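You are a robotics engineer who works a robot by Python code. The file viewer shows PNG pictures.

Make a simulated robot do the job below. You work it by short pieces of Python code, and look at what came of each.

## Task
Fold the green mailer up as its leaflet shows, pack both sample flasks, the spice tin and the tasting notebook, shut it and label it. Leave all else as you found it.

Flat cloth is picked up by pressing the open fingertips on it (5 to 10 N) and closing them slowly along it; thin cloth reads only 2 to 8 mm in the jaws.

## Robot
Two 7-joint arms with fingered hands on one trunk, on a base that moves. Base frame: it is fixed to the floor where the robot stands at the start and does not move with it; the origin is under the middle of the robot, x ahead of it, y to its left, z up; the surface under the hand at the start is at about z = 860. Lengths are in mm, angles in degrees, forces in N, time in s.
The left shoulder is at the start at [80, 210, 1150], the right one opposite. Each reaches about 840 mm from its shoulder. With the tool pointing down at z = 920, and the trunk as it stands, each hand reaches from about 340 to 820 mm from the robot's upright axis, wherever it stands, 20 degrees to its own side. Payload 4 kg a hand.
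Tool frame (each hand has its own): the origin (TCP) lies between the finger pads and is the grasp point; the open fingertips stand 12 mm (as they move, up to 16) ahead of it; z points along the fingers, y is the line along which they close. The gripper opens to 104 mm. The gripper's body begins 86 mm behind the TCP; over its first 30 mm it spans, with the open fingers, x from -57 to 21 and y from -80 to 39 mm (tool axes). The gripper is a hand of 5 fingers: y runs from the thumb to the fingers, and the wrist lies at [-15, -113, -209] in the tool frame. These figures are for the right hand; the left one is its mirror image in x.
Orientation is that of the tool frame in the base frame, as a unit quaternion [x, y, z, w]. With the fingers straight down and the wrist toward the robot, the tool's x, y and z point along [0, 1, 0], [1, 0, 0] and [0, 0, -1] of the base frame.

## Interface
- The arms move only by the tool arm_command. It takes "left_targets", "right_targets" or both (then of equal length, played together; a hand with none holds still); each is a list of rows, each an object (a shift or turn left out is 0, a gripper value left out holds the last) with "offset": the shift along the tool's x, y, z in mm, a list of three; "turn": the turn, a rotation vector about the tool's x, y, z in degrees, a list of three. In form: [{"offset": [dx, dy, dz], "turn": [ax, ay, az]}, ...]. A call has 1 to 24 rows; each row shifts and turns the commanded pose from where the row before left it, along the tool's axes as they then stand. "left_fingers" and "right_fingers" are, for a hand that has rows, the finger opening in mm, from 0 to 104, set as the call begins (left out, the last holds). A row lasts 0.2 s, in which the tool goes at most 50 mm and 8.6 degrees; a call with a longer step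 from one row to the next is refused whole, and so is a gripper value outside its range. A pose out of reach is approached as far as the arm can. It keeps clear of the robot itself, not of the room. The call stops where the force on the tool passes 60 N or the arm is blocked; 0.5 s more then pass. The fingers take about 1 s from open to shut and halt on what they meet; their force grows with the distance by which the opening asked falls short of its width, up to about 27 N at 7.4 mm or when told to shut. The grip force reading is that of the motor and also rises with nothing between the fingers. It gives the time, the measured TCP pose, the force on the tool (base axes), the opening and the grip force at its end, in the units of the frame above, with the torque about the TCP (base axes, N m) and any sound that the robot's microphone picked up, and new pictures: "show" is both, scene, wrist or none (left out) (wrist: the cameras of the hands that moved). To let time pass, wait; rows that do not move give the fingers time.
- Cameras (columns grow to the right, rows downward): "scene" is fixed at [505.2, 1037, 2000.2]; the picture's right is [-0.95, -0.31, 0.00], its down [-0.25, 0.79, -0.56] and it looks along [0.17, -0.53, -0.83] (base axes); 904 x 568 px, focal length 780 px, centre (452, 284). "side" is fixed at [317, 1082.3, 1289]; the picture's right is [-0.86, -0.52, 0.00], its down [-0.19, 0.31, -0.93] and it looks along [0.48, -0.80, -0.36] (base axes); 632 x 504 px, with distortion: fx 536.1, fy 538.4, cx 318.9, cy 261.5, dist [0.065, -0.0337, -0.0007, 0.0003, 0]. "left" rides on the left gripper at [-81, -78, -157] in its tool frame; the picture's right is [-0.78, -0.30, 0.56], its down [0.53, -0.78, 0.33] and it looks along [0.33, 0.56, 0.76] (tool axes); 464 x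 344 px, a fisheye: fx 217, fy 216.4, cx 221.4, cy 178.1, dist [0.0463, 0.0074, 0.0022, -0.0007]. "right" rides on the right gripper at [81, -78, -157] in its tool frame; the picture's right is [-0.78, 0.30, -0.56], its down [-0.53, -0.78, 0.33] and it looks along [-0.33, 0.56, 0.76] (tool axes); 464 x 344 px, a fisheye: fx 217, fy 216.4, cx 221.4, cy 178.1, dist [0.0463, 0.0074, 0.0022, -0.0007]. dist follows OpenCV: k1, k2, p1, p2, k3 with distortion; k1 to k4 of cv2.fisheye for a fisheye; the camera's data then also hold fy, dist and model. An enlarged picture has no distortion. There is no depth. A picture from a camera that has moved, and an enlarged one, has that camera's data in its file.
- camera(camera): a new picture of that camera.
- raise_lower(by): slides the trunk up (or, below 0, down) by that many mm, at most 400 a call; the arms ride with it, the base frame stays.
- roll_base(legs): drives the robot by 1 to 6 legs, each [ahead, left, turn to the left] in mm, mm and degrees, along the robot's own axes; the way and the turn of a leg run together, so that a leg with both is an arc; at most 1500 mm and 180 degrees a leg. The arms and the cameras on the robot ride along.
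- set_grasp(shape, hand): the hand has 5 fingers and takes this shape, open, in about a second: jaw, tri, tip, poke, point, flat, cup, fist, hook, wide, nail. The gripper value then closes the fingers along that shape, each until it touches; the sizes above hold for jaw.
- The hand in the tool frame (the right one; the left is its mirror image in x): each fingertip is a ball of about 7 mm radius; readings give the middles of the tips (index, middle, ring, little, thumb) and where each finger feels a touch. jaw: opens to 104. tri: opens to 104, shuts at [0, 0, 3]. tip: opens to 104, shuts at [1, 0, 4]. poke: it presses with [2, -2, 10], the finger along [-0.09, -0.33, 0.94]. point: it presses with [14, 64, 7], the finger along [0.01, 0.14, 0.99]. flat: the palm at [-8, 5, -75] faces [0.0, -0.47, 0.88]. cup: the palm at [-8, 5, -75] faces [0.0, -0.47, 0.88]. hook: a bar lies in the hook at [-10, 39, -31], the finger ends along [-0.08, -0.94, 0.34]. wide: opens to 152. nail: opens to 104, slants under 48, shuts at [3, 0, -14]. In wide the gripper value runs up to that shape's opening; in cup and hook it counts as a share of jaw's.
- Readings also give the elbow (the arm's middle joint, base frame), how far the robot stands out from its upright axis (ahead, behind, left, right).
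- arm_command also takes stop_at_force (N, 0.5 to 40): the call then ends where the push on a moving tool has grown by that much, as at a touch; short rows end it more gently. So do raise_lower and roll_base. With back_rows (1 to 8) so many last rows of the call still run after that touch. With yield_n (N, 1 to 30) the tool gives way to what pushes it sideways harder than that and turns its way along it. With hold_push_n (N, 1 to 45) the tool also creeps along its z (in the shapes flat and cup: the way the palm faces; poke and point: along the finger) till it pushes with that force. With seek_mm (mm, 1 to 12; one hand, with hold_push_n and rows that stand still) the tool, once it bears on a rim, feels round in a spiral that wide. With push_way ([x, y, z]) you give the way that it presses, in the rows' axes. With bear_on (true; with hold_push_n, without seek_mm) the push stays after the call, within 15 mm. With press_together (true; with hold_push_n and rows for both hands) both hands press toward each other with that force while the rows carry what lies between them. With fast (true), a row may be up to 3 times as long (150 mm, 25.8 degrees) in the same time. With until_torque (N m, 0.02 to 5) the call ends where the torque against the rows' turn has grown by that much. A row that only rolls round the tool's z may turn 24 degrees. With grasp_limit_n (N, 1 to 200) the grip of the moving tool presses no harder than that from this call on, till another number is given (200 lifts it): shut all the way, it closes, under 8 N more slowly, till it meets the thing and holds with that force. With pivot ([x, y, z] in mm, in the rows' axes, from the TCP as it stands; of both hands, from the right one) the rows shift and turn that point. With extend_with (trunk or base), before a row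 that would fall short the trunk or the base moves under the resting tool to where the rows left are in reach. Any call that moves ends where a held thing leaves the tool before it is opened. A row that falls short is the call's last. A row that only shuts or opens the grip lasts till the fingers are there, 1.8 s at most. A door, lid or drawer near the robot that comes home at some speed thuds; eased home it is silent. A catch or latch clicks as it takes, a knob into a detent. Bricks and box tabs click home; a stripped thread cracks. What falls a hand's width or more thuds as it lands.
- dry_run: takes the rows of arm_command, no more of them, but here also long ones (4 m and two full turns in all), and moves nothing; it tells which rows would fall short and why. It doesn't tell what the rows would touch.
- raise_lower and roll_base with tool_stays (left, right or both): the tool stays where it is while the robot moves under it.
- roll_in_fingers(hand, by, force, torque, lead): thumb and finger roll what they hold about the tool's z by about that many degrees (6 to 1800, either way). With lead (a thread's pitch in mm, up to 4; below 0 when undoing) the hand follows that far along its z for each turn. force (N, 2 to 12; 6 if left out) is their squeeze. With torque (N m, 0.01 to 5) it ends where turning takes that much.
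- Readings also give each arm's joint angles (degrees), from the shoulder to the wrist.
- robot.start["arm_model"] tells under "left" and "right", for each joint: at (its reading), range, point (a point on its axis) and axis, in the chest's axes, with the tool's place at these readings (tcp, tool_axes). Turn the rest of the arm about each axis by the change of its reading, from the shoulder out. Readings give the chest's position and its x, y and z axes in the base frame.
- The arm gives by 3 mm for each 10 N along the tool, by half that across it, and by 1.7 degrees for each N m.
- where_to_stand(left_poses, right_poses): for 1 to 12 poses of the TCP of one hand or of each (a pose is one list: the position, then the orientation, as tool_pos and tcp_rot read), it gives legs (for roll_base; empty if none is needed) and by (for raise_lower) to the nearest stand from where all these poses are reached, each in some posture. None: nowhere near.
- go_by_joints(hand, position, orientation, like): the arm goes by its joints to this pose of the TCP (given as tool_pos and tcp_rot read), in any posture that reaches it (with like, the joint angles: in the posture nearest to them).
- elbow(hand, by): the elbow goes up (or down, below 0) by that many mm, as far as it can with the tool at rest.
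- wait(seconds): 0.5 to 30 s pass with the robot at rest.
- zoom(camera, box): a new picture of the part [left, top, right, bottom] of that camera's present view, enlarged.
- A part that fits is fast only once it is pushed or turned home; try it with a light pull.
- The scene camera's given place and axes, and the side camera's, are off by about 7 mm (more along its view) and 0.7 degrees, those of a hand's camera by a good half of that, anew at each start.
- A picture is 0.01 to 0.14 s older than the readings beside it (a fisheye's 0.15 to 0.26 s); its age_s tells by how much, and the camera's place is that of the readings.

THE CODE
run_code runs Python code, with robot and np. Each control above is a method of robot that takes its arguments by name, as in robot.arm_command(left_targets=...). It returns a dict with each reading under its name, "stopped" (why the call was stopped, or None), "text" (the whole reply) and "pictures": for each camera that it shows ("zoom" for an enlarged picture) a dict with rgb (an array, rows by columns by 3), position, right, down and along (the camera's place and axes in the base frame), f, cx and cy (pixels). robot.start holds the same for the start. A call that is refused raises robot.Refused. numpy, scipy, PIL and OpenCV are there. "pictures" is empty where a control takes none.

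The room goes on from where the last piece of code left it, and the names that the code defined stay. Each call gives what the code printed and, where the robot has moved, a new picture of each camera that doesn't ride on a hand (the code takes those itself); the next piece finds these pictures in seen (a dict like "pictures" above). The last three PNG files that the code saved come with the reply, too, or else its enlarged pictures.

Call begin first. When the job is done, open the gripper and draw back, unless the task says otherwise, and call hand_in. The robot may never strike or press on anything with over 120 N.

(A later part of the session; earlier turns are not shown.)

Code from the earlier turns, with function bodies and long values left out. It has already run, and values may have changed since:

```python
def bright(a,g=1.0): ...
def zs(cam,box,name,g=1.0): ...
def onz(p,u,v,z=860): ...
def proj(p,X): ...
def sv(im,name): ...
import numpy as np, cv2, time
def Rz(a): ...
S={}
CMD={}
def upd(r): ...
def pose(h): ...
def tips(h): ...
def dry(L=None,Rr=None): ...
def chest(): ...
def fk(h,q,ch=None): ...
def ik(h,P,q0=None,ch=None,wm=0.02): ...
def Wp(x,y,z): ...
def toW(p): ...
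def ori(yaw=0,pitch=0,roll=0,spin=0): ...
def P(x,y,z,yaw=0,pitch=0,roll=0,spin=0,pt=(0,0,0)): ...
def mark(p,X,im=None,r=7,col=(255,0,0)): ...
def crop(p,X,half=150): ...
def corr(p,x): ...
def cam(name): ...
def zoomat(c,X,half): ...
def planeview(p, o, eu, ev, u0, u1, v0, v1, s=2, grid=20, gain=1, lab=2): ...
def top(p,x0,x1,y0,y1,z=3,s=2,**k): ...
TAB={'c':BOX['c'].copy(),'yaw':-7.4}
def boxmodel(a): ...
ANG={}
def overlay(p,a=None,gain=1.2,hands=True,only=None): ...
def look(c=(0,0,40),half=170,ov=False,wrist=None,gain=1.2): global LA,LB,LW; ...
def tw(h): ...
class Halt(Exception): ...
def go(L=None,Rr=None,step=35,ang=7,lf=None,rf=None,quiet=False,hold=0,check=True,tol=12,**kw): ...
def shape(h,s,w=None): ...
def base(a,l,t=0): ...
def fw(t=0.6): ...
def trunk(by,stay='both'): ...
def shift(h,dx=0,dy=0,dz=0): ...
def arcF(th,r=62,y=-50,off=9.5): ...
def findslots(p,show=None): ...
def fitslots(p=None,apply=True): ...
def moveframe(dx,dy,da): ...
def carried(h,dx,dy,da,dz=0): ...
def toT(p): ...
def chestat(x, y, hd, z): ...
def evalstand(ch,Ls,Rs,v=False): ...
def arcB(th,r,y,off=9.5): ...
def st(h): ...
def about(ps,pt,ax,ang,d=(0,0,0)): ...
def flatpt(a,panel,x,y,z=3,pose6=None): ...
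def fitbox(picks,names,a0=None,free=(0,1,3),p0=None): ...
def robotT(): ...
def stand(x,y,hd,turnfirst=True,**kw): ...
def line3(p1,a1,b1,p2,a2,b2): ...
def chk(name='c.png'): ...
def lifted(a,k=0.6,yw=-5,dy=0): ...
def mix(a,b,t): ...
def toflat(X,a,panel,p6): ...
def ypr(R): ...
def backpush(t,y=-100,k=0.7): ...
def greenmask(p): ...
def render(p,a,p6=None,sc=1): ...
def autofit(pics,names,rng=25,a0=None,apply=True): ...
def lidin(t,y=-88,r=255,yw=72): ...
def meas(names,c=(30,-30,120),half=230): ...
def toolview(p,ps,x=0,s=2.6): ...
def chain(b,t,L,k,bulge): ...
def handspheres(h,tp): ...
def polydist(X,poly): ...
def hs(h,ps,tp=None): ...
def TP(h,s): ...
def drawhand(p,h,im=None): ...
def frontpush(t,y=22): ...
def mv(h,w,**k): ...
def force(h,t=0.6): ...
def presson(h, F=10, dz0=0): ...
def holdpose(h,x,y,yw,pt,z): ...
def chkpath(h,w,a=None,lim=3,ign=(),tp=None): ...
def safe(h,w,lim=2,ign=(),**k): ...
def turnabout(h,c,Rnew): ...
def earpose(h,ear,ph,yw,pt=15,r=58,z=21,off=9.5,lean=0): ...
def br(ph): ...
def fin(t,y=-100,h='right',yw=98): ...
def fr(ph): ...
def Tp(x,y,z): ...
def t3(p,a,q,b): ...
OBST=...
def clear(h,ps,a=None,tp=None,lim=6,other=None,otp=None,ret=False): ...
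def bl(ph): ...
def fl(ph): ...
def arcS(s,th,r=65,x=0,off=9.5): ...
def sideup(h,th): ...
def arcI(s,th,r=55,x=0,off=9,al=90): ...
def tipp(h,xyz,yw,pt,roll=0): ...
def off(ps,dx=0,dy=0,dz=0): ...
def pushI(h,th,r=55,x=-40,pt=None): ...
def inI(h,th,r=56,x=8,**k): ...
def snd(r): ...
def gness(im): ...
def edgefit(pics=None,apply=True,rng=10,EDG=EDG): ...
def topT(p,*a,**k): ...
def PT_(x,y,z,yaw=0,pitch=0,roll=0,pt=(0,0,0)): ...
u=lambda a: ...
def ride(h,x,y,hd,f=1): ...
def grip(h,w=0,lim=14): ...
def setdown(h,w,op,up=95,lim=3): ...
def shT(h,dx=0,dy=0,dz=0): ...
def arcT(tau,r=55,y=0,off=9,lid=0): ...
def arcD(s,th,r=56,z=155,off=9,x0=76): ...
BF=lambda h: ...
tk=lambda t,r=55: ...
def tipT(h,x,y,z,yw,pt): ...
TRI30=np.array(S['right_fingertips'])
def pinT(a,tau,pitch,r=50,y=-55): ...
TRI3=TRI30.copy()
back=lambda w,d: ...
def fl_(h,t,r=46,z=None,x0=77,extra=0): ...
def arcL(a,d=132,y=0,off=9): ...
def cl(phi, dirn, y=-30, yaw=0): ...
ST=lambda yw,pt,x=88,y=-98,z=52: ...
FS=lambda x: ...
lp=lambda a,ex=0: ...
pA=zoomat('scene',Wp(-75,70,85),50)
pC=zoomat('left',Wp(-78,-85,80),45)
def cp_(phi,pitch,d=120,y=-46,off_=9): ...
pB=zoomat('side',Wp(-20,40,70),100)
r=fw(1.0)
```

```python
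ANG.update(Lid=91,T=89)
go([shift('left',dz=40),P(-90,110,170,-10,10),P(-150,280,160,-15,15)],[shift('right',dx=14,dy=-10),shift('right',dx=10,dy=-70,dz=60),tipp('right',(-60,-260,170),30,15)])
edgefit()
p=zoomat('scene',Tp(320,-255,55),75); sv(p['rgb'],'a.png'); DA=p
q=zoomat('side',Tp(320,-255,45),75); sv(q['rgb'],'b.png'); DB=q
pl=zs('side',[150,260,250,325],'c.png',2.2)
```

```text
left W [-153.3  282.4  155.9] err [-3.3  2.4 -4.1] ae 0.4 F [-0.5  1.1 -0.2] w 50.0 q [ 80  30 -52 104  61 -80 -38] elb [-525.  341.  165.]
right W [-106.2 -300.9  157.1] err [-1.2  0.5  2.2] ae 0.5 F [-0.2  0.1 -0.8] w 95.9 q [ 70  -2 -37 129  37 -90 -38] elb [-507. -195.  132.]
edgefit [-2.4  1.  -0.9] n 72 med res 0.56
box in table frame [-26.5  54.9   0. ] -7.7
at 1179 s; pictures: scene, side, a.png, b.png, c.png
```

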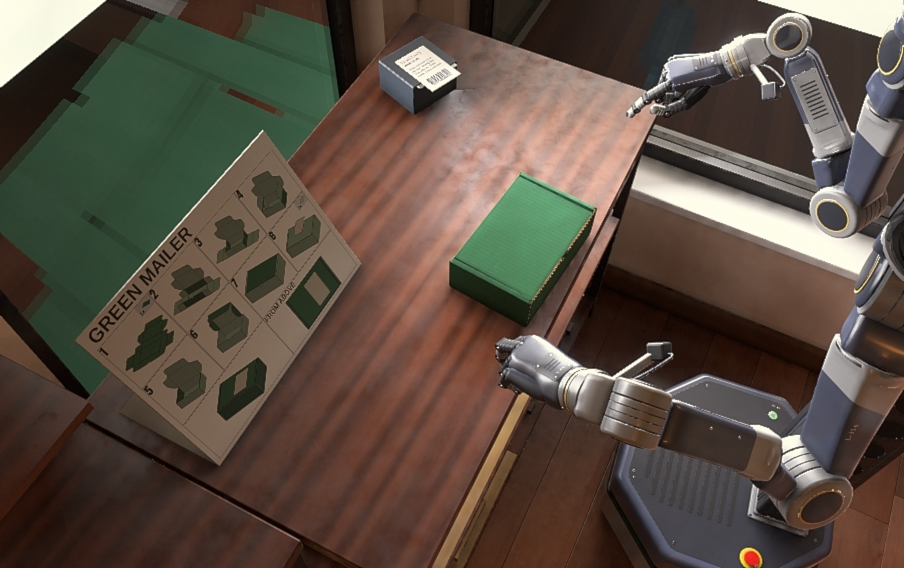

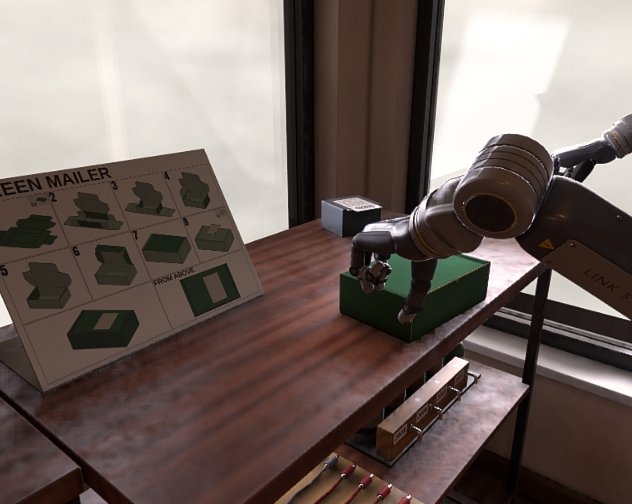

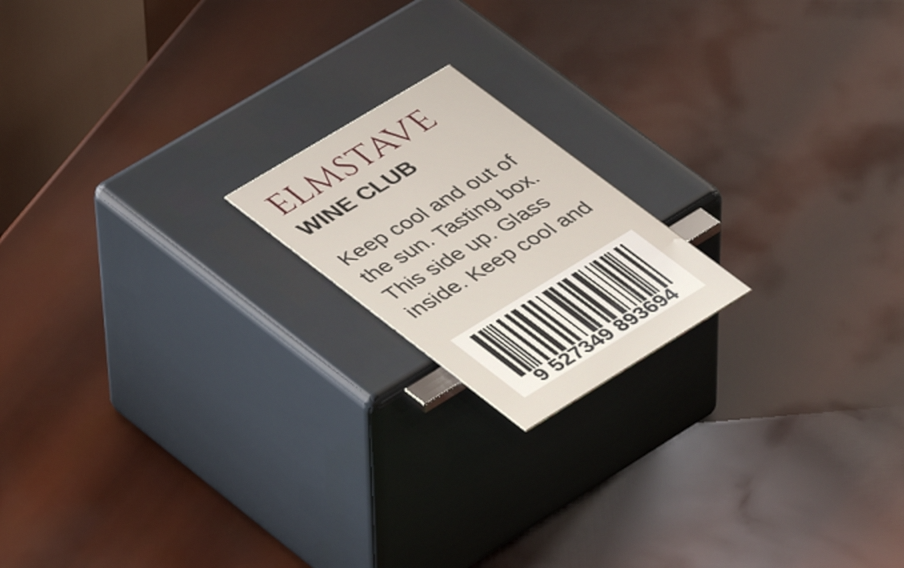

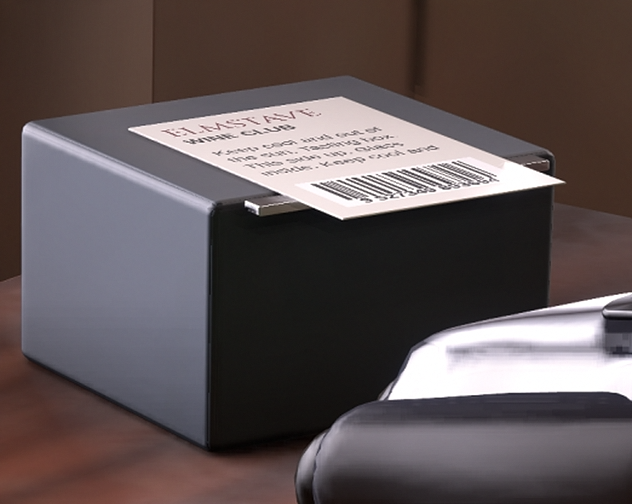

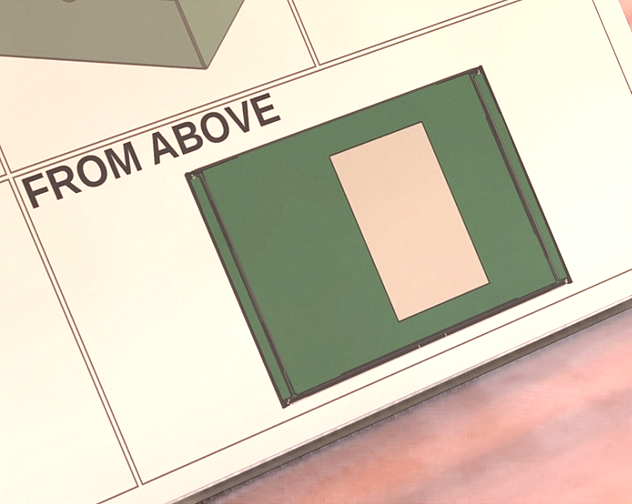

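```python
import inspect, cv2
A={'bl':(224,195),'br':(449,65),'fr':(751,290),'fl':(526,431)}
B={'bl':(128,128),'br':(305,99),'fr':(565,182),'fl':(339,219)}
LC={}
for k in A:
    r=t3(DA,A[k],DB,B[k]); print(k,r); LC[k]=r
src=np.float32([(185,175),(482,66),(571,283),(283,408)])
dst=np.float32([(78,119.5),(78,-119.5),(-78,-119.5),(-78,119.5)])
H=cv2.getPerspectiveTransform(src,dst)
lab=cv2.perspectiveTransform(np.float32([[(330,156),(421,122),(490,283),(399,321)]]),H)[0]
print(lab,lab.mean(0))
```

```text
bl (array([ 375.3, -236.5,   77.5]), [0.0, 0.0])
br (array([ 349. , -300.2,   78.7]), [5.4, 5.4])
fr (array([ 240.4, -262.7,   77.3]), [0.1, 0.1])
fl (array([ 269.3, -191.9,   77.4]), [0.4, 0.4])
[[ 57.6  17.2]
 [ 57.5 -57.3]
 [-56.8 -59.2]
 [-56.4  16.9]] [  0.5 -20.6]
at 1179 s; pictures: none, as the robot has not moved
```

```python
from PIL import Image
Image.fromarray(pl['rgb']).save('a.png')
Image.fromarray(DA['rgb']).save('b.png')
Image.fromarray(DB['rgb']).save('c.png')
```

```text
at 1179 s; pictures: a.png, b.png, c.png
```

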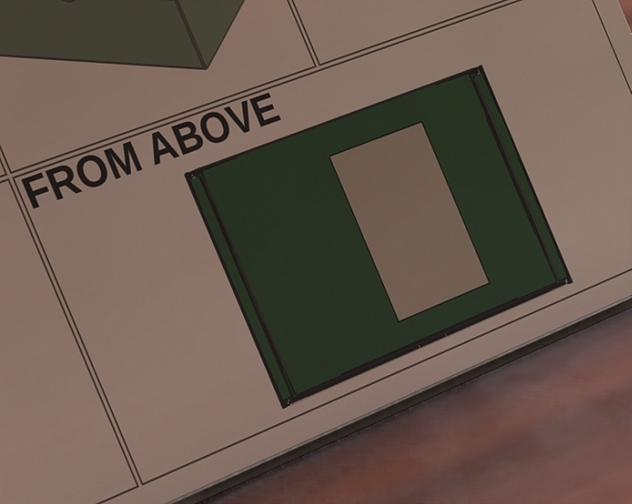

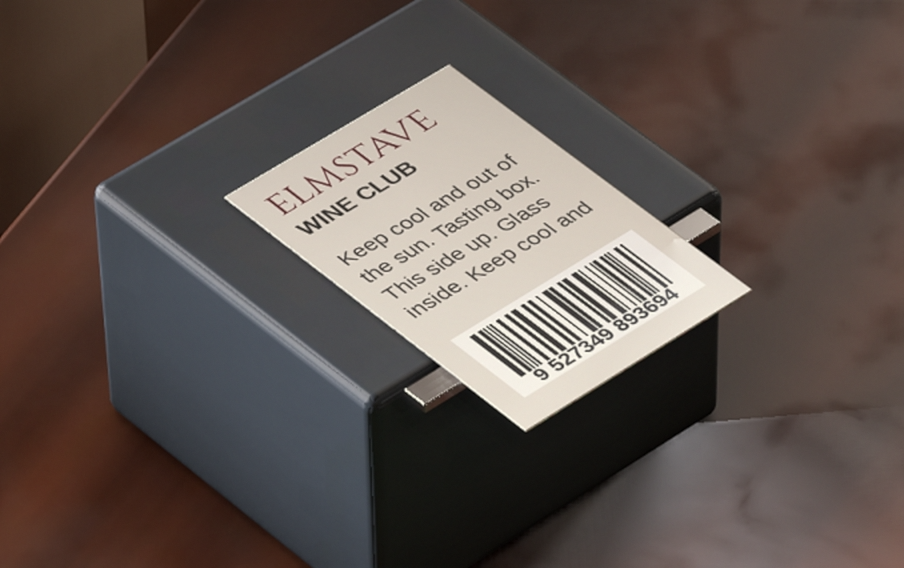

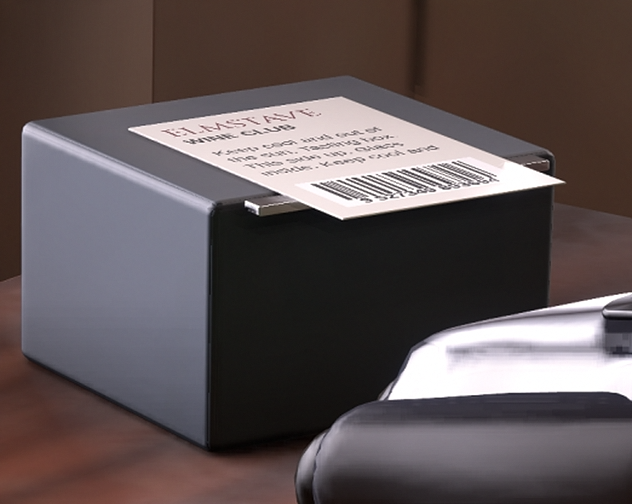

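```python
p1=zoomat('scene',Tp(350,400,0),210); sv(p1['rgb'],'a.png')
p2=zoomat('scene',Wp(0,0,78),130); sv(bright(p2['rgb']) if True else p2['rgb'],'b.png')
p3=cam('scene'); sv(p3['rgb'],'c.png')
```

```text
at 1179 s; pictures: a.png, b.png, c.png
```

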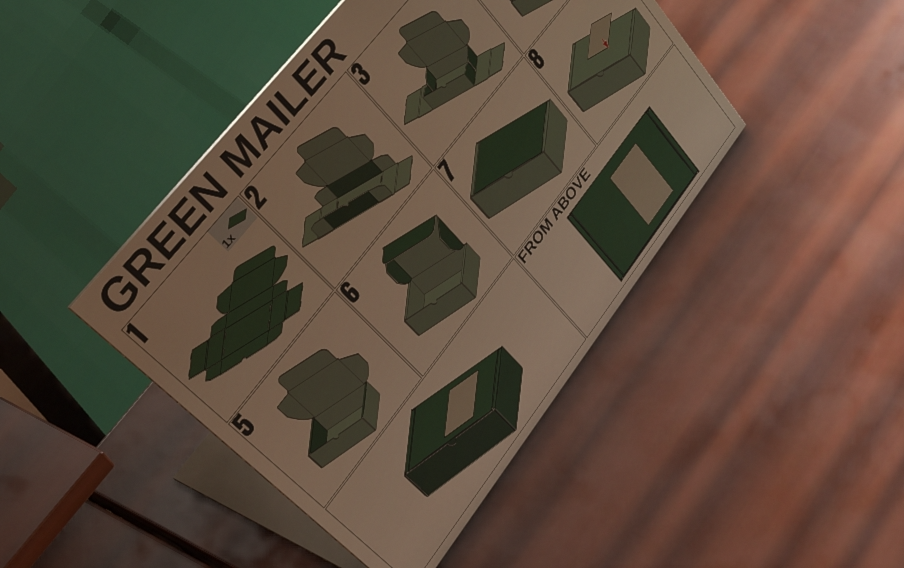

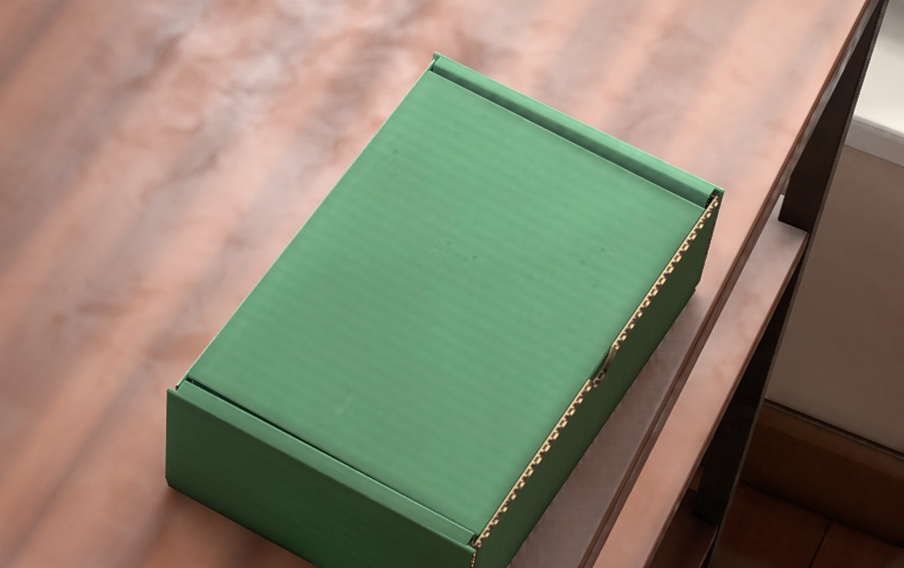

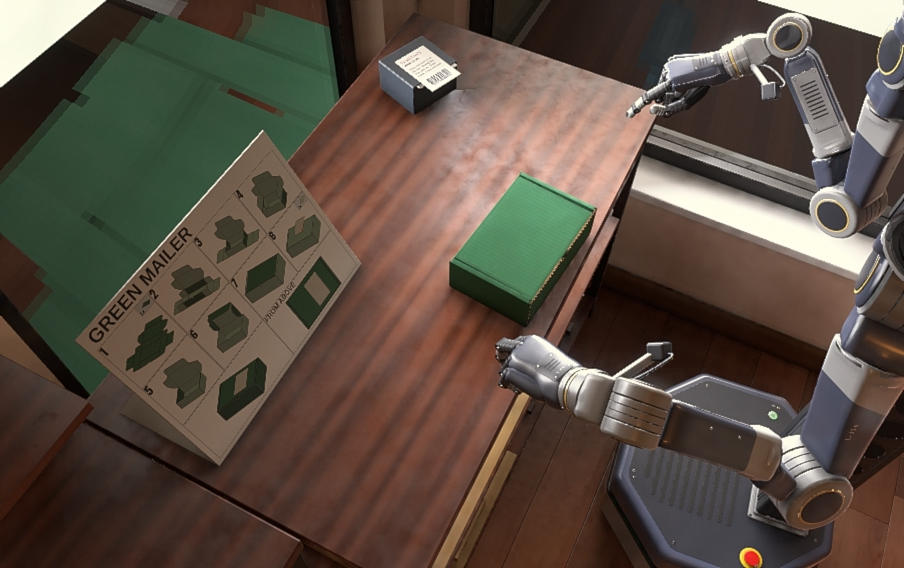

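```python
z0=TAB['c'][2] if len(TAB['c'])>2 else 859.5
def oz(p,u,v,z): return toT(onz(p,u,v,859.5+z))
for n,(a,b) in {'barL_back':((406,388),(246,201)),'barL_front':((424,405),(260,208)),'dispFL':((372,400),(212,207)),'dispBL':((98,190),(23,125)),'dispFR':((718,190),(553,155)),'botBL':((110,405),(22,357))}.items():
    print(n,t3(DA,a,DB,b))
for k in A: print(k,oz(DA,*A[k],77.4))
print('barR',oz(DA,720,222,76),oz(DA,702,207,76))
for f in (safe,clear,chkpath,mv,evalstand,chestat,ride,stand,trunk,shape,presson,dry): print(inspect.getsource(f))
print(TRI3, TRI30, OBST)
```

```text
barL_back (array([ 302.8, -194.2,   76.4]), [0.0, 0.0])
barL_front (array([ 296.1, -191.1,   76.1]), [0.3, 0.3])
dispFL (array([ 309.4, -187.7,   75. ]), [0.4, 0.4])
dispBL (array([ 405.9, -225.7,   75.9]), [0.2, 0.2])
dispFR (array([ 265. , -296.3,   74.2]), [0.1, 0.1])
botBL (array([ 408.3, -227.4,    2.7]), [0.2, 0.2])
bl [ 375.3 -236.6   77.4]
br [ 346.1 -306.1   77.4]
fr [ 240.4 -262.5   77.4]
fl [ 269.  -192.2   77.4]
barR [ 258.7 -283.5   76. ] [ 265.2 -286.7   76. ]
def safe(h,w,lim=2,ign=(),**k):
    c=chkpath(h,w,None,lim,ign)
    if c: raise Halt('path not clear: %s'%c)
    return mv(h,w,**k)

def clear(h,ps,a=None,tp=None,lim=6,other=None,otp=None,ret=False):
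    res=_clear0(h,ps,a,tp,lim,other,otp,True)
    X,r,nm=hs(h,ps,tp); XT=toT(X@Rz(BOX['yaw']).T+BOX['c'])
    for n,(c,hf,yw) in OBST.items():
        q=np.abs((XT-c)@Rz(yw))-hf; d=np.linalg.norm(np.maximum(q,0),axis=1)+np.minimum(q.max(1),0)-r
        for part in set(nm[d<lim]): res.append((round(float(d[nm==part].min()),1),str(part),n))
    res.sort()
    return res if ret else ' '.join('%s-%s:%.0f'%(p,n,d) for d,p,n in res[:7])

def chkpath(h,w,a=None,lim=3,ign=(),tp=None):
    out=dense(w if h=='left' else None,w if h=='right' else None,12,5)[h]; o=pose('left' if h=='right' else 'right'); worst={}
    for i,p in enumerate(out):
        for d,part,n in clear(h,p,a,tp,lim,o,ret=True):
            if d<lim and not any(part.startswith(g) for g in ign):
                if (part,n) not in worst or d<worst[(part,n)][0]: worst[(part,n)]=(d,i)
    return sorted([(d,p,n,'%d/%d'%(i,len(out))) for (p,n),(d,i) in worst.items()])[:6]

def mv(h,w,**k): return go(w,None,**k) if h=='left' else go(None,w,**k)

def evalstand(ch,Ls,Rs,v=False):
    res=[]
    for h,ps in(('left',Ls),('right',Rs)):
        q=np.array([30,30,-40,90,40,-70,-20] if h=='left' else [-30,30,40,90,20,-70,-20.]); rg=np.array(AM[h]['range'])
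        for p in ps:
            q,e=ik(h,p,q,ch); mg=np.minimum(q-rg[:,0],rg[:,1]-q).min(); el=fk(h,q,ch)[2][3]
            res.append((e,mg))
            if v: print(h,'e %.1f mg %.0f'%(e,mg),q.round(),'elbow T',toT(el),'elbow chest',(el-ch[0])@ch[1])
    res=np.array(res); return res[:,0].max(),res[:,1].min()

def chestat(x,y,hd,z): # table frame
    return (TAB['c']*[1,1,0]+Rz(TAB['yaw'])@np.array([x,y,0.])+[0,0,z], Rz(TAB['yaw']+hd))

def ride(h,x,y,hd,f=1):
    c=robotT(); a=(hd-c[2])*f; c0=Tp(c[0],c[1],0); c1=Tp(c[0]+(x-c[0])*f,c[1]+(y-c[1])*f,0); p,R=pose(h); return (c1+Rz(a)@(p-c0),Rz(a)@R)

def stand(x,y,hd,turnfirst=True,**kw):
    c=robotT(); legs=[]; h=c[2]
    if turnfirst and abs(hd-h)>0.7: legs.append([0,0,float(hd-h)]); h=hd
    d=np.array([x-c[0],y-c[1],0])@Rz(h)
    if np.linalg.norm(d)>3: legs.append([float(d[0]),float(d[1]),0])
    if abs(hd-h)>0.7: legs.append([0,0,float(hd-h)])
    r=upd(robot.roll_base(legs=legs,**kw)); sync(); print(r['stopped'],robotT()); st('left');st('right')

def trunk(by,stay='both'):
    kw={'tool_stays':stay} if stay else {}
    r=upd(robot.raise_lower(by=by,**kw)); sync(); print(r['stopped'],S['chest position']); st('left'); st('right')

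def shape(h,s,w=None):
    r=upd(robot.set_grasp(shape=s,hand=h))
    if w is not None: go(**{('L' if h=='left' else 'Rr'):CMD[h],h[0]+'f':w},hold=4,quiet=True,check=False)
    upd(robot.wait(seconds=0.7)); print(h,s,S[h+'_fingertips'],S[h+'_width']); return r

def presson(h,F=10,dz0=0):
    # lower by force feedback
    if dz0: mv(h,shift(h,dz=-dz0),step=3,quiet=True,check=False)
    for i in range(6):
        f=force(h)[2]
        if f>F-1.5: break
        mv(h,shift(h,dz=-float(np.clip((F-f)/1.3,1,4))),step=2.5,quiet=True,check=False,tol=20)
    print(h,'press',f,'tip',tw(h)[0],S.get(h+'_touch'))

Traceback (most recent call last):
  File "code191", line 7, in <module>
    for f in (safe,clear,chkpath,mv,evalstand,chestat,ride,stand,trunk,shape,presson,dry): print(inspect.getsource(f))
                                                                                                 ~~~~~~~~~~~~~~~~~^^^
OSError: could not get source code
at 1179 s; pictures: none, as the robot has not moved
```

```python
DY=-22.5; D0=np.array([254.7,-227.35,77.4])
def Dp(x,y,z): return D0+Rz(DY)@np.array([x,y,z],float)
def toD(X): return (toT(X)-D0)@Rz(DY)
def PD(x,y,z,pitch=65,yaw=0,roll=0,pt=(0,0,3.5)): return PT_(*Dp(x,y,z),yaw=DY+yaw,pitch=pitch,roll=roll,pt=pt)
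OBST['disp']=(tuple(Dp(33+53,0,-40)),(53,59,39),DY)
print(robotT(),chest()[0], toT(chest()[0]))
Rs=[PD(-30,0,30),PD(16,0,0),PD(0,0,90),P(-40,-20,140,0,70),P(-40,-20,104,0,75)]
for x,y,hd in [(-585,-16,4.5),(-540,-16,0),(-500,-16,0),(-500,30,-10),(-500,-60,0),(-540,30,-10)]:
    for z in (1150,1220,1287):
        print(x,y,hd,z,np.round(evalstand(chestat(x,y,hd,z),[],Rs),1))
```

```text
[-584.9  -15.9    4.5] [  66.   219.5 1289.8] [-581.9  -15.7  430.3]
-585 -16 4.5 1150 [ 0.  19.4]
-585 -16 4.5 1220 [10.1  0. ]
-585 -16 4.5 1287 [36.3  0. ]
-540 -16 0 1150 [ 0.  34.7]
-540 -16 0 1220 [ 0.  13.8]
-540 -16 0 1287 [18.7  0. ]
-500 -16 0 1150 [ 0.  39.2]
-500 -16 0 1220 [ 0. 33.]
-500 -16 0 1287 [0. 9.]
-500 30 -10 1150 [ 0.  37.3]
-500 30 -10 1220 [ 0.  18.2]
-500 30 -10 1287 [15.4  0. ]
-500 -60 0 1150 [ 0. 36.]
-500 -60 0 1220 [ 0.  31.3]
-500 -60 0 1287 [0.8 0. ]
-540 30 -10 1150 [ 0.  14.4]
-540 30 -10 1220 [14.8  0. ]
-540 30 -10 1287 [41.2  0. ]
at 1179 s; pictures: none, as the robot has not moved
```

```python
for x,y,hd,z in [(-510,-16,0,1225),(-520,-30,2,1210)]:
    print(x,y,hd,z); evalstand(chestat(x,y,hd,z),[],Rs,True)
for p in (PD(-40,0,25),PD(-15,0,0),PD(16,0,0),PD(16,0,0,68),PD(16,0,0,60)):
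    print(clear('right',p,tp=TRI30,lim=45))
for p in (P(-40,-20,104,0,75,pt=(0,0,3.5)),P(-40,-20,104,0,70,pt=(0,0,3.5)),P(-40,-20,110,0,70,pt=(0,0,3.5)),P(-40,-20,98,0,80,pt=(0,0,3.5))):
    print(clear('right',p,tp=TRI3,lim=25))
st('left');st('right'); print(S['right_joint angles'],S['left_joint angles'],toT(np.array(S['right_elbow'])),toT(np.array(S['left_elbow'])))
print(ypr(pose('right')[1]),ypr(pose('left')[1]), toT(pose('right')[0]))
```

```text
-510 -16 0 1225
right e 0.0 mg 52 [-33.  36.  42.  54.  25.  29. -50.] elbow T [-301.1 -127.7  114.2] elbow chest [ 208.9 -111.7 -251.3]
right e 0.0 mg 30 [-20.  44.  37.  32.  12.  38. -37.] elbow T [-249.6 -148.6  140.4] elbow chest [ 260.4 -132.6 -225.1]
right e 0.0 mg 54 [-31.  43.  44.  56.  27.  22. -57.] elbow T [-271.9 -116.6  136.9] elbow chest [ 238.1 -100.6 -228.6]
right e 0.0 mg 40 [-48.   7. -20.  87.  76.  75. -89.] elbow T [-415.5 -219.4   65.3] elbow chest [  94.5 -203.4 -300.2]
right e 0.0 mg 34 [-34.   7. -36.  77.  71.  81. -78.] elbow T [-406.2 -224.3   65.9] elbow chest [ 103.8 -208.3 -299.6]
-520 -30 2 1210
right e 0.0 mg 53 [-36.  40.  52.  55.  16.  27. -48.] elbow T [-300.5 -114.3  112.3] elbow chest [ 216.4  -92.  -238.2]
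right e 0.0 mg 32 [-22.  47.  46.  34.   5.  36. -37.] elbow T [-250.8 -140.2  134.5] elbow chest [ 265.2 -119.5 -216. ]
right e 0.0 mg 55 [-32.  46.  49.  57.  23.  20. -58.] elbow T [-271.  -110.6  133.8] elbow chest [ 246.   -89.2 -216.7]
right e 0.0 mg 40 [-51.   9. -15.  87.  77.  75. -92.] elbow T [-412.6 -218.2   51.3] elbow chest [ 100.7 -191.8 -299.2]
right e 0.0 mg 36 [-46.   9. -20.  77.  70.  79. -81.] elbow T [-411.3 -222.8   51.1] elbow chest [ 101.9 -196.5 -299.4]
j6-Or:3 j6-Br:7 j6-Ir:9 j6-Dr:13 j6-Lid:13 j6-B:13 cam-Or:23
j6-Or:7 j6-Br:10 j6-B:11 j6-Ir:14 j6-Dr:17 j6-Lid:19 j6-table:20
mid3-disp:15 idx3-disp:15 j6-Or:19 j6-table:20 th3-disp:20 j6-B:23 j6-Br:23
j6-table:7 mid3-disp:15 idx3-disp:16 th3-disp:19 j6-Or:20 j6-B:24 j6-Br:24
mid3-disp:13 idx3-disp:14 j6-Or:20 th3-disp:22 j6-B:24 j6-Br:24 j6-Ir:28
th2-F:5 th2-Lid:9 th2-T:9 th3-Lid:9 th1-F:11 th3-T:12 th3-F:13
th2-F:8 th2-Lid:11 th3-Lid:11 th2-T:12 th3-T:14 th3-F:14 th1-F:15
th2-F:14 th2-Lid:17 th3-Lid:17 th2-T:18 th3-F:19 th3-T:19 th1-F:20
th2-F:-4 th2-Lid:-0 th2-T:0 th3-Lid:1 th1-F:4 th3-T:6 th3-F:10
left W [-155.2  279.   155.9] err [-3.3  2.3 -4.1] ae 0.4 F [-0.5  1.1 -0.2] w 50.0 q [ 80  30 -52 104  61 -80 -38] elb [-525.  341.  165.]
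right W [ -99.1 -303.5  157.1] err [-1.2  0.5  2.2] ae 0.5 F [-0.2  0.1 -0.8] w 95.9 q [ 70  -2 -37 129  37 -90 -38] elb [-507. -195.  132.]
[70.5, -2.0, -37.4, 129.2, 37.0, -89.5, -38.5] [80.2, 29.6, -51.8, 103.9, 60.9, -80.0, -37.6] [-507.4 -195.2  132.2] [-525.5  340.9  165.3]
[30.4 15.3  0.1] [-13.8  14.9  -0.3] [-165.4 -232.6  157.1]
at 1179 s; pictures: none, as the robot has not moved
```

```python
mv('right',shT('right',dx=10,dz=40))
shape('right','tri',30)
for h in('left','right'):
    for f in (.5,1): print(h,clear(h,ride(h,-510,-16,0,f),lim=40))
stand(-510,-16,0)
trunk(-60)
```

```text
right W [ -88.3 -302.   195.2] err [-0.4  0.6  0.3] ae 0.5 F [-0.5  0.2  0. ] w 95.9 q [ 71  11 -42 131  41 -93 -25] elb [-482. -264.  133.]
right tri [[9.3, 22.1, 4.0], [-8.8, 23.0, 4.1], [-25.1, -6.5, -55.1], [-37.6, -9.3, -62.1], [-0.2, -22.6, 3.6]] 30.6
left 
left 
right 
right 
None [-511.2  -17.6    0.5]
left W [-48.  260.  156.3] err [0. 0. 0.] ae 0.0 F [-0.6 -0.5 -1.3] w 50.0 q [ 80  30 -52 104  61 -80 -38] elb [-415.  334.  162.]
right W [ -26.4 -327.4  195.6] err [0. 0. 0.] ae 0.0 F [ 0.3 -0.2  0.5] w 30.6 q [ 71  11 -42 131  41 -93 -25] elb [-422. -270.  130.]
None [142.1, 210.3, 1230.7]
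left W [-48.8 258.3 157. ] err [0. 0. 0.] ae 0.0 F [ 0.5 -0.2 -0.2] w 50.0 q [ 76  39 -48 107  66 -84 -28] elb [-404.  370.  128.]
right W [ -26.5 -327.4  196.1] err [0. 0. 0.] ae 0.0 F [ 1.1  0.2 -1.2] w 30.6 q [ 65  29 -38 132  50 -99  -8] elb [-382. -347.  100.]
at 1188 s; pictures: scene, side
```

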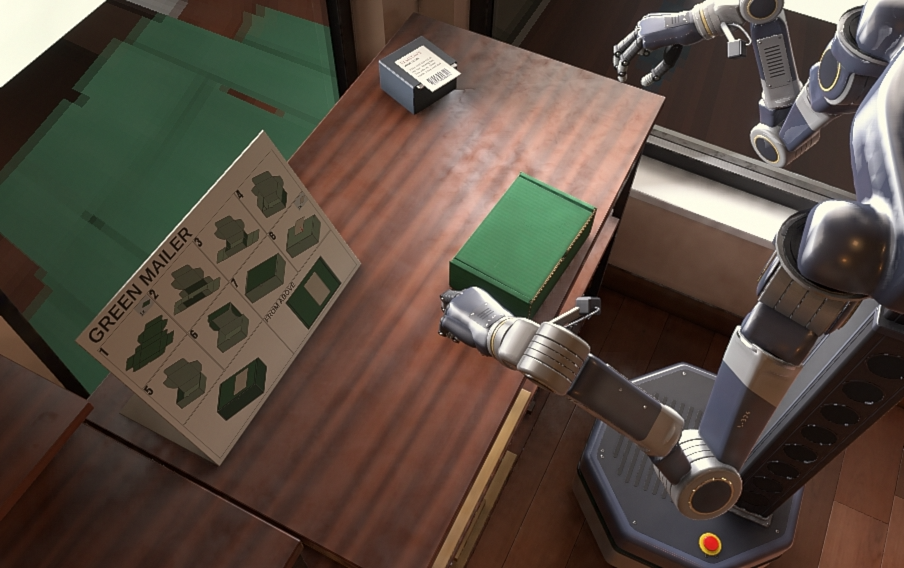

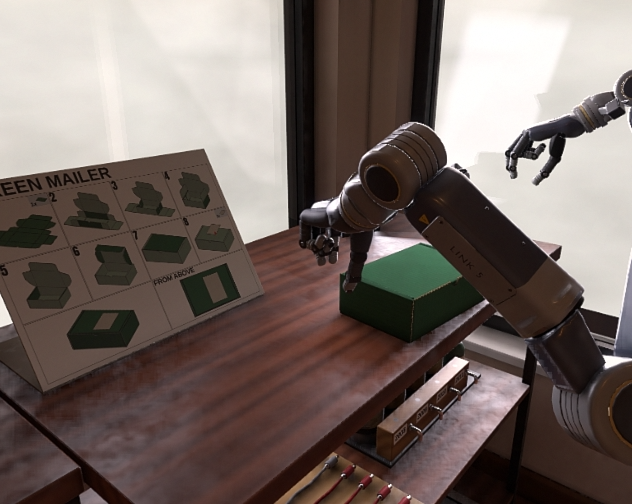

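```python
safe('left',PT_(-60,260,320,-20,30))
shape('left','point')
w=[PT_(60,-240,190,5,35),PD(-50,0,90,60,8)]
print(chkpath('right',w,lim=20))
safe('right',w,lim=10)
```

```text
left W [-61.8 199.1 317.6] err [-1.1  0.3 -2.4] ae 0.3 F [-0.1 -0.5  0.3] w 50.0 q [ 71  53 -35 124  71 -85   2] elb [-364.  418.  178.]
left point [[-14.4, 62.8, -0.2], [9.8, -6.7, -56.9], [24.5, -10.5, -63.4], [37.0, -9.1, -67.2], [-18.3, 31.0, -27.0]] 0.1
[]
right W [ 264.4 -226.6  169. ] err [-0.7  2.2 -0.2] ae 0.1 F [ 0.9 -0.2  0.3] w 30.6 q [ 10  28 -28  77 -72 -33  79] elb [-305. -256.  100.]
at 1195 s; pictures: scene, side
```

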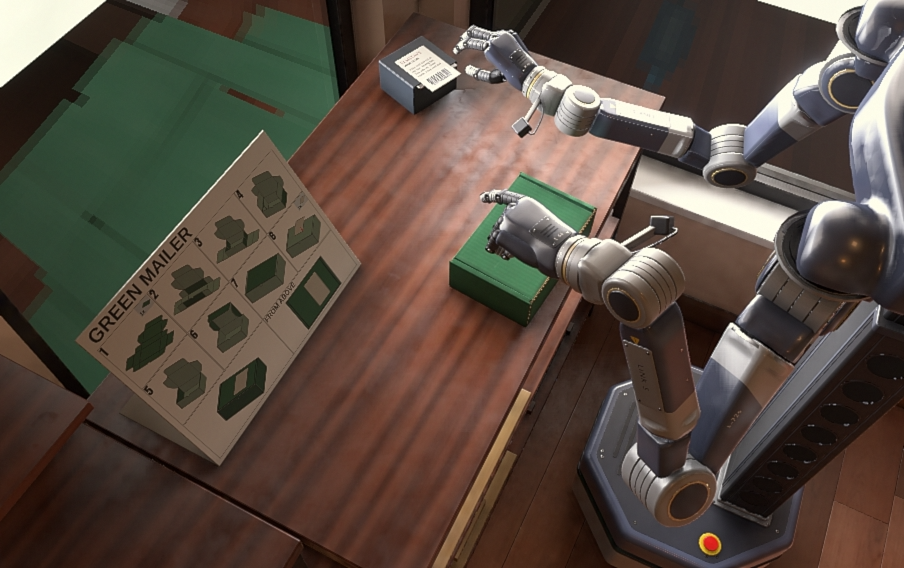

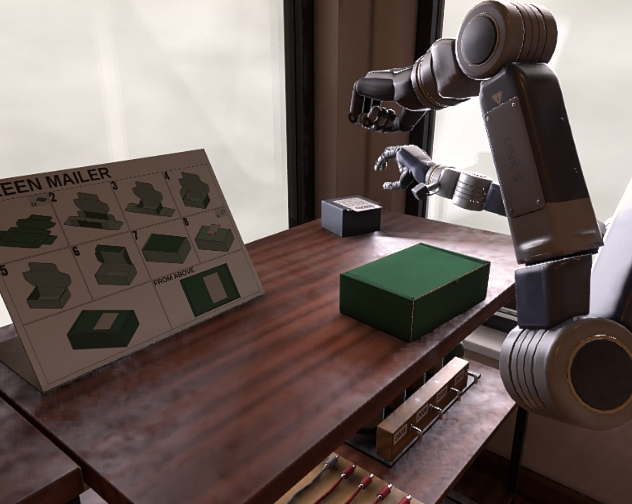

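```python
safe('right',PD(-32,0,45,63,8),lim=10)
print(toT(np.array(S['right_elbow'])))
assert toT(np.array(S['right_elbow']))[2]>70
safe('right',PD(-25,0,2,64,8),lim=10,step=15)
def td(h): return toD(tips(h)).round(1)
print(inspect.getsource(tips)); print(td('right'))
def lookD(c=(10,0,0),half=70):
    global DA2,DB2,DW
    X=Tp(*Dp(*c)); DA2=zoomat('scene',X,half); DB2=zoomat('side',X,half); DW=zoomat('right',X,half*0.9)
    sv(bright(DA2['rgb'],1.1),'a.png'); sv(bright(DB2['rgb'],1.1),'b.png'); sv(bright(DW['rgb'],1.1),'c.png')
lookD()
```

```text
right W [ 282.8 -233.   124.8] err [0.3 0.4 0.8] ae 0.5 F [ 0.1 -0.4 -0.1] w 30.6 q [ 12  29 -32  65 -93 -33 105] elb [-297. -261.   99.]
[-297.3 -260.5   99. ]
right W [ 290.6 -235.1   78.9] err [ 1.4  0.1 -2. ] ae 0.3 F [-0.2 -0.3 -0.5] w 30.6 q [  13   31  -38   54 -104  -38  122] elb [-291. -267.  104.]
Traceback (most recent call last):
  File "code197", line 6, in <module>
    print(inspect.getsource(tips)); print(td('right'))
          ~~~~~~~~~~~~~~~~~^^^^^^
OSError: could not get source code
at 1197 s; pictures: scene, side
```

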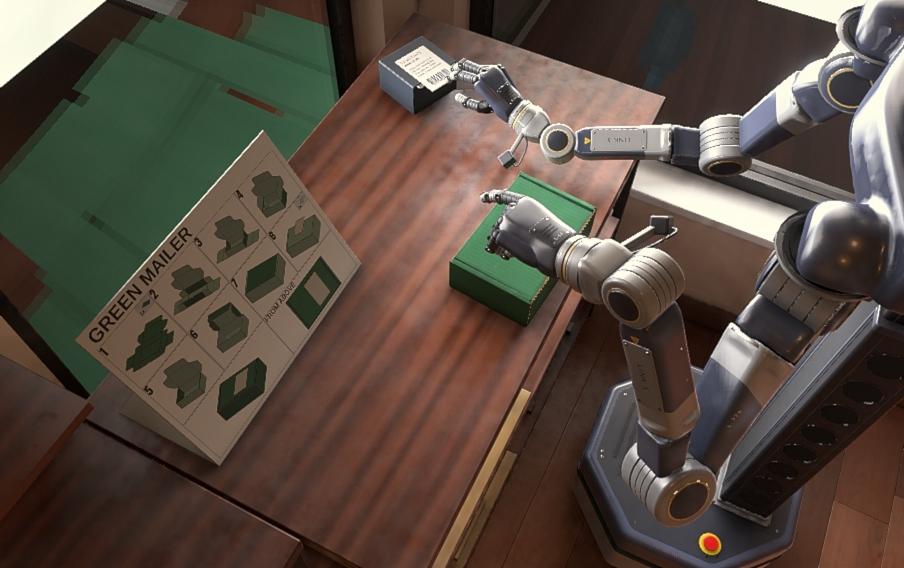

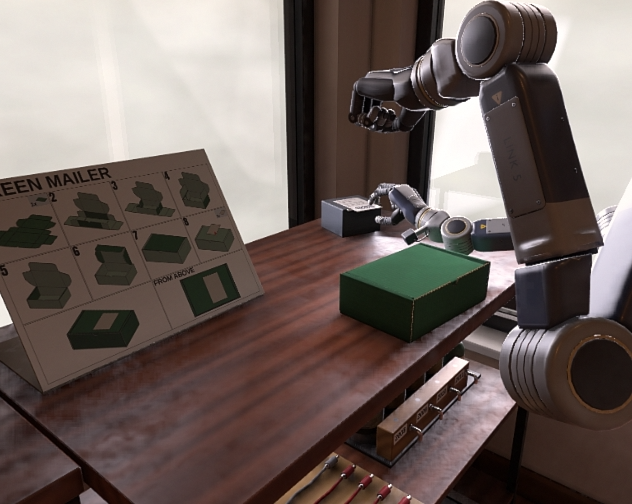

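```python
print(tips('right'))
def tipsB(h):
    p,R=pose(h); return p+np.array(S[h+'_fingertips'])@R.T
def td(h): return toD(tipsB(h)).round(1)
print(td('right'))
def lookD(c=(10,0,0),half=70):
    global DA2,DB2,DW
    X=Tp(*Dp(*c)); DA2=zoomat('scene',X,half); DB2=zoomat('side',X,half); DW=zoomat('right',X,half*0.9)
    for p,n in((DA2,'a'),(DB2,'b'),(DW,'c')):
        im=np.ascontiguousarray(bright(p['rgb'],1.1))
        for q in list(tipsB('right')[[0,1,4]]):
            u,v=proj(p,q)[0]; cv2.circle(im,(int(u),int(v)),3,(255,0,0),-1)
        for c_ in((0,38,0),(0,-38,0),(115,38,0),(115,-38,0)):
            u,v=proj(p,Tp(*Dp(*c_)))[0]; cv2.circle(im,(int(u),int(v)),3,(0,255,0),-1)
        sv(im,n+'.png')
lookD()
```

```text
[[861.1 -81.1 956.4]
 [854.7 -98.  957.2]
 [787.3 -88.4 957. ]
 [775.7 -97.1 957.6]
 [838.  -81.5 916. ]]
[[-14.8  11.1  19.5]
 [-11.9  -6.8  20.3]
 [-75.1 -32.   20.1]
 [-80.9 -45.4  20.7]
 [-34.6  -0.7 -20.9]]
at 1197 s; pictures: a.png, b.png, c.png
```

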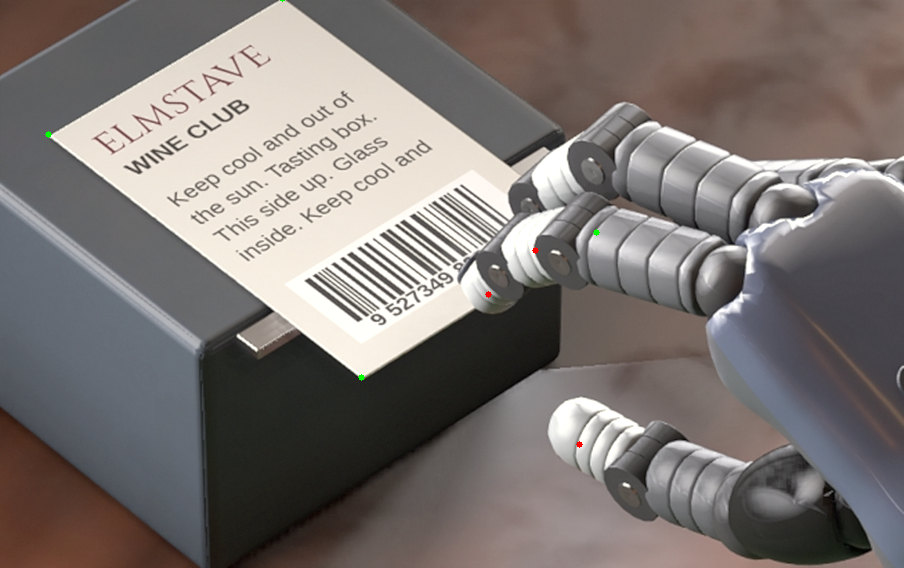

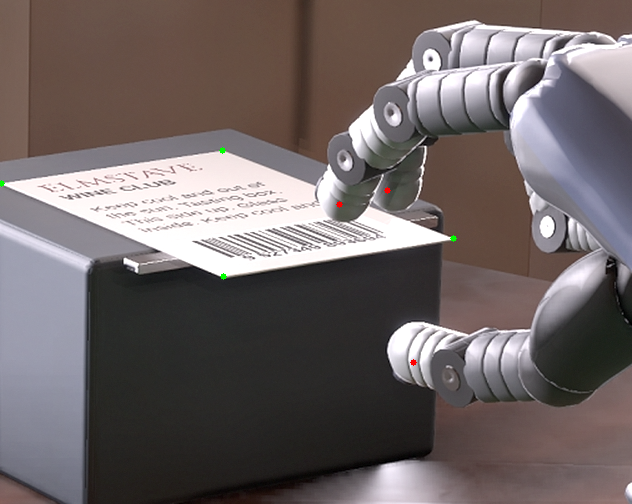

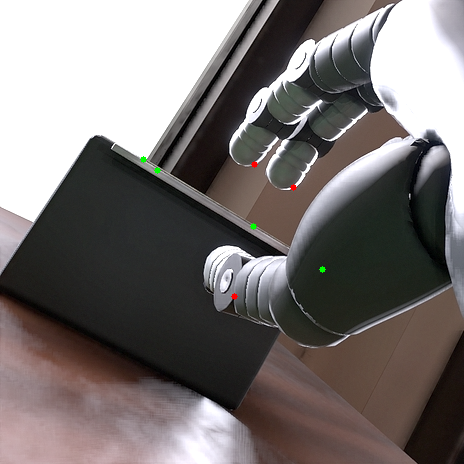

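```python
def goto_act(h,target,n=2,tolp=0.8,**k):
    mv(h,target,quiet=True,**k)
    for i in range(n):
        e=target[0]-pose(h)[0]
        if np.linalg.norm(e)<tolp: break
        mv(h,(CMD[h][0]+e,CMD[h][1]),quiet=True,check=False,step=5)
    print(h,'err',(pose(h)[0]-target[0]).round(1),'F',force(h))
goto_act('right',PD(15,0,-1.5,65,8),step=8)
go(Rr=CMD['right'],rf=12,hold=4,quiet=True,check=False,grasp_limit_n=6)
upd(robot.wait(seconds=0.5))
print(td('right'),S['right_width'],S.get('right_touch'),force('right'))
lookD()
```

```text
right err [-0.5  1.9 -0.3] F [0.2 0.6 0.7]
[[ 17.5  10.8  10.8]
 [ 20.1  -7.   10.2]
 [-39.8 -31.   17.7]
 [-43.8 -43.9  19.6]
 [  6.3   0.4 -13.5]] 12.1 [[19.7, 52.9, -30.1], None, None, None, None] [ 0.2 -0.9 -1. ]
at 1203 s; pictures: scene, side, a.png, b.png, c.png
```

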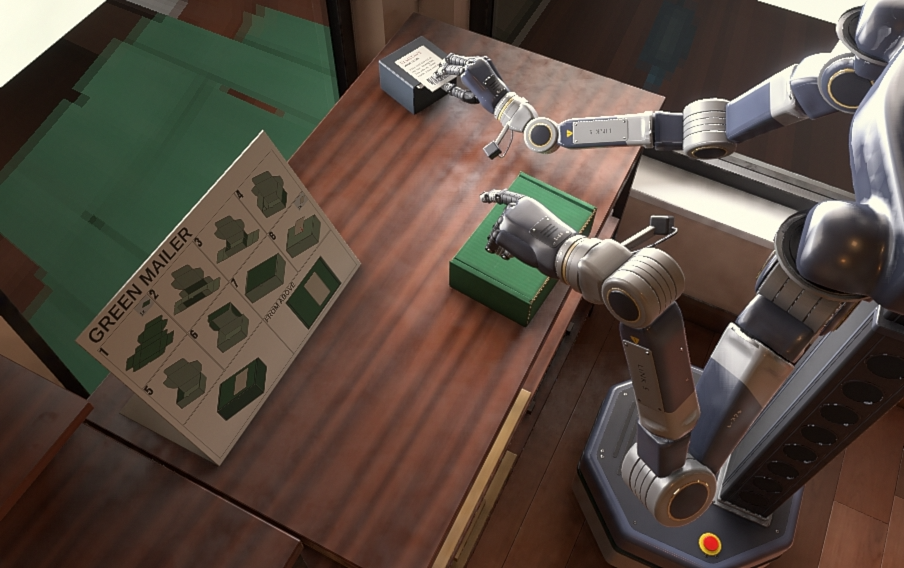

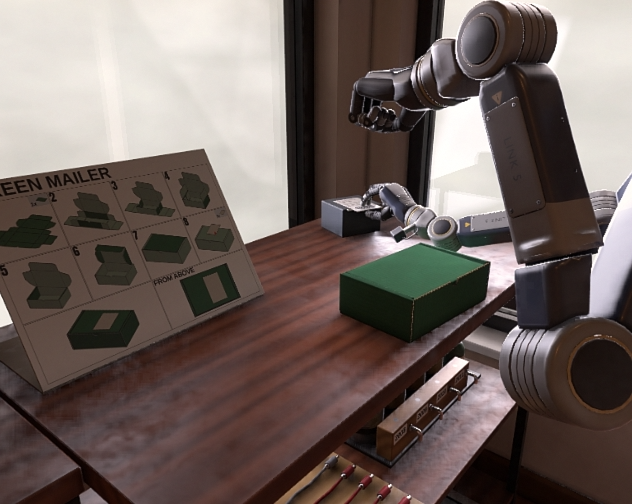

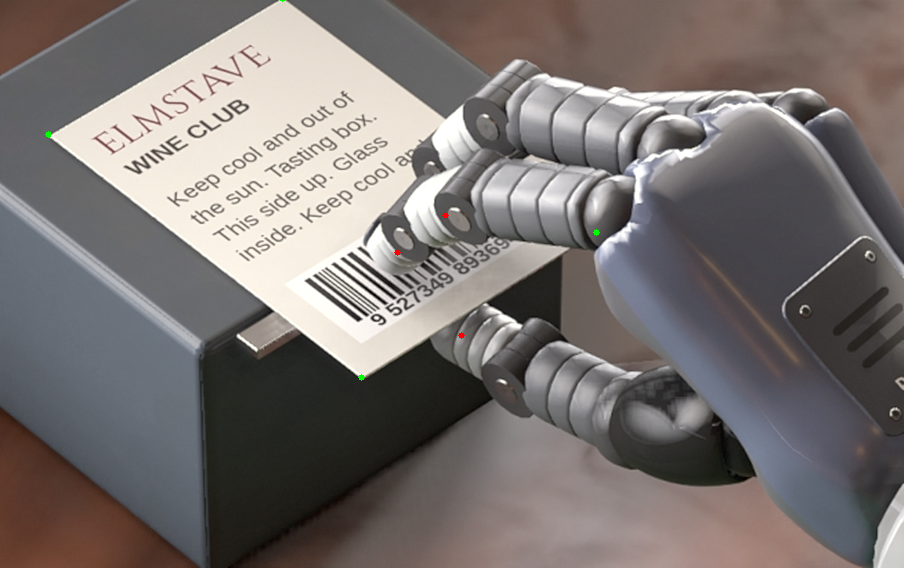

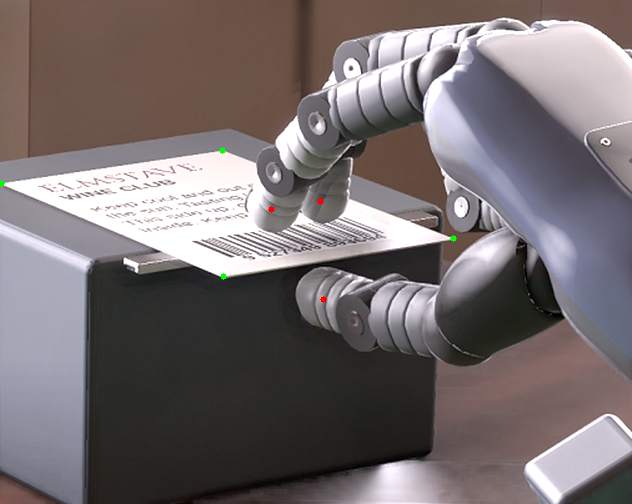

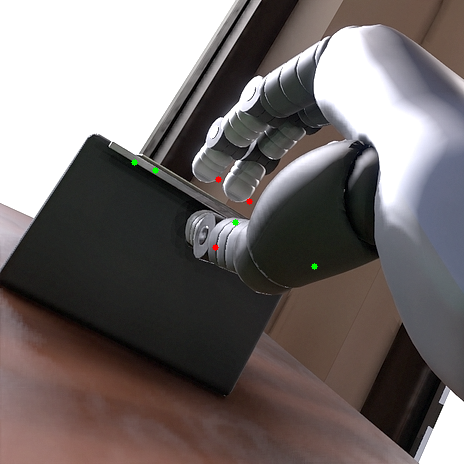

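```python
c=CMD['right']; mv('right',(c[0]+Rz(TAB['yaw']+DY)@np.array([2,0,0.]),c[1]),quiet=True,check=False)
S.pop('right_touch',None)
grip('right',0,9)
print(td('right'),S['right_torque'])
lookD()
```

```text
width 0.3 grip 9.0 touch [[8.3, 1.7, 6.4], [-6.9, 3.1, 9.7], None, None, [0.0, -4.0, -5.8]] F [1.8, 0.6, 3.1]
[[ 17.    9.6   3.5]
 [ 19.6  -7.2   5. ]
 [-45.8 -31.9  24.4]
 [-49.  -44.8  25.7]
 [ 10.9   0.9  -7.4]] [-0.02, -0.13, 0.03]
at 1206 s; pictures: scene, side, a.png, b.png, c.png
```

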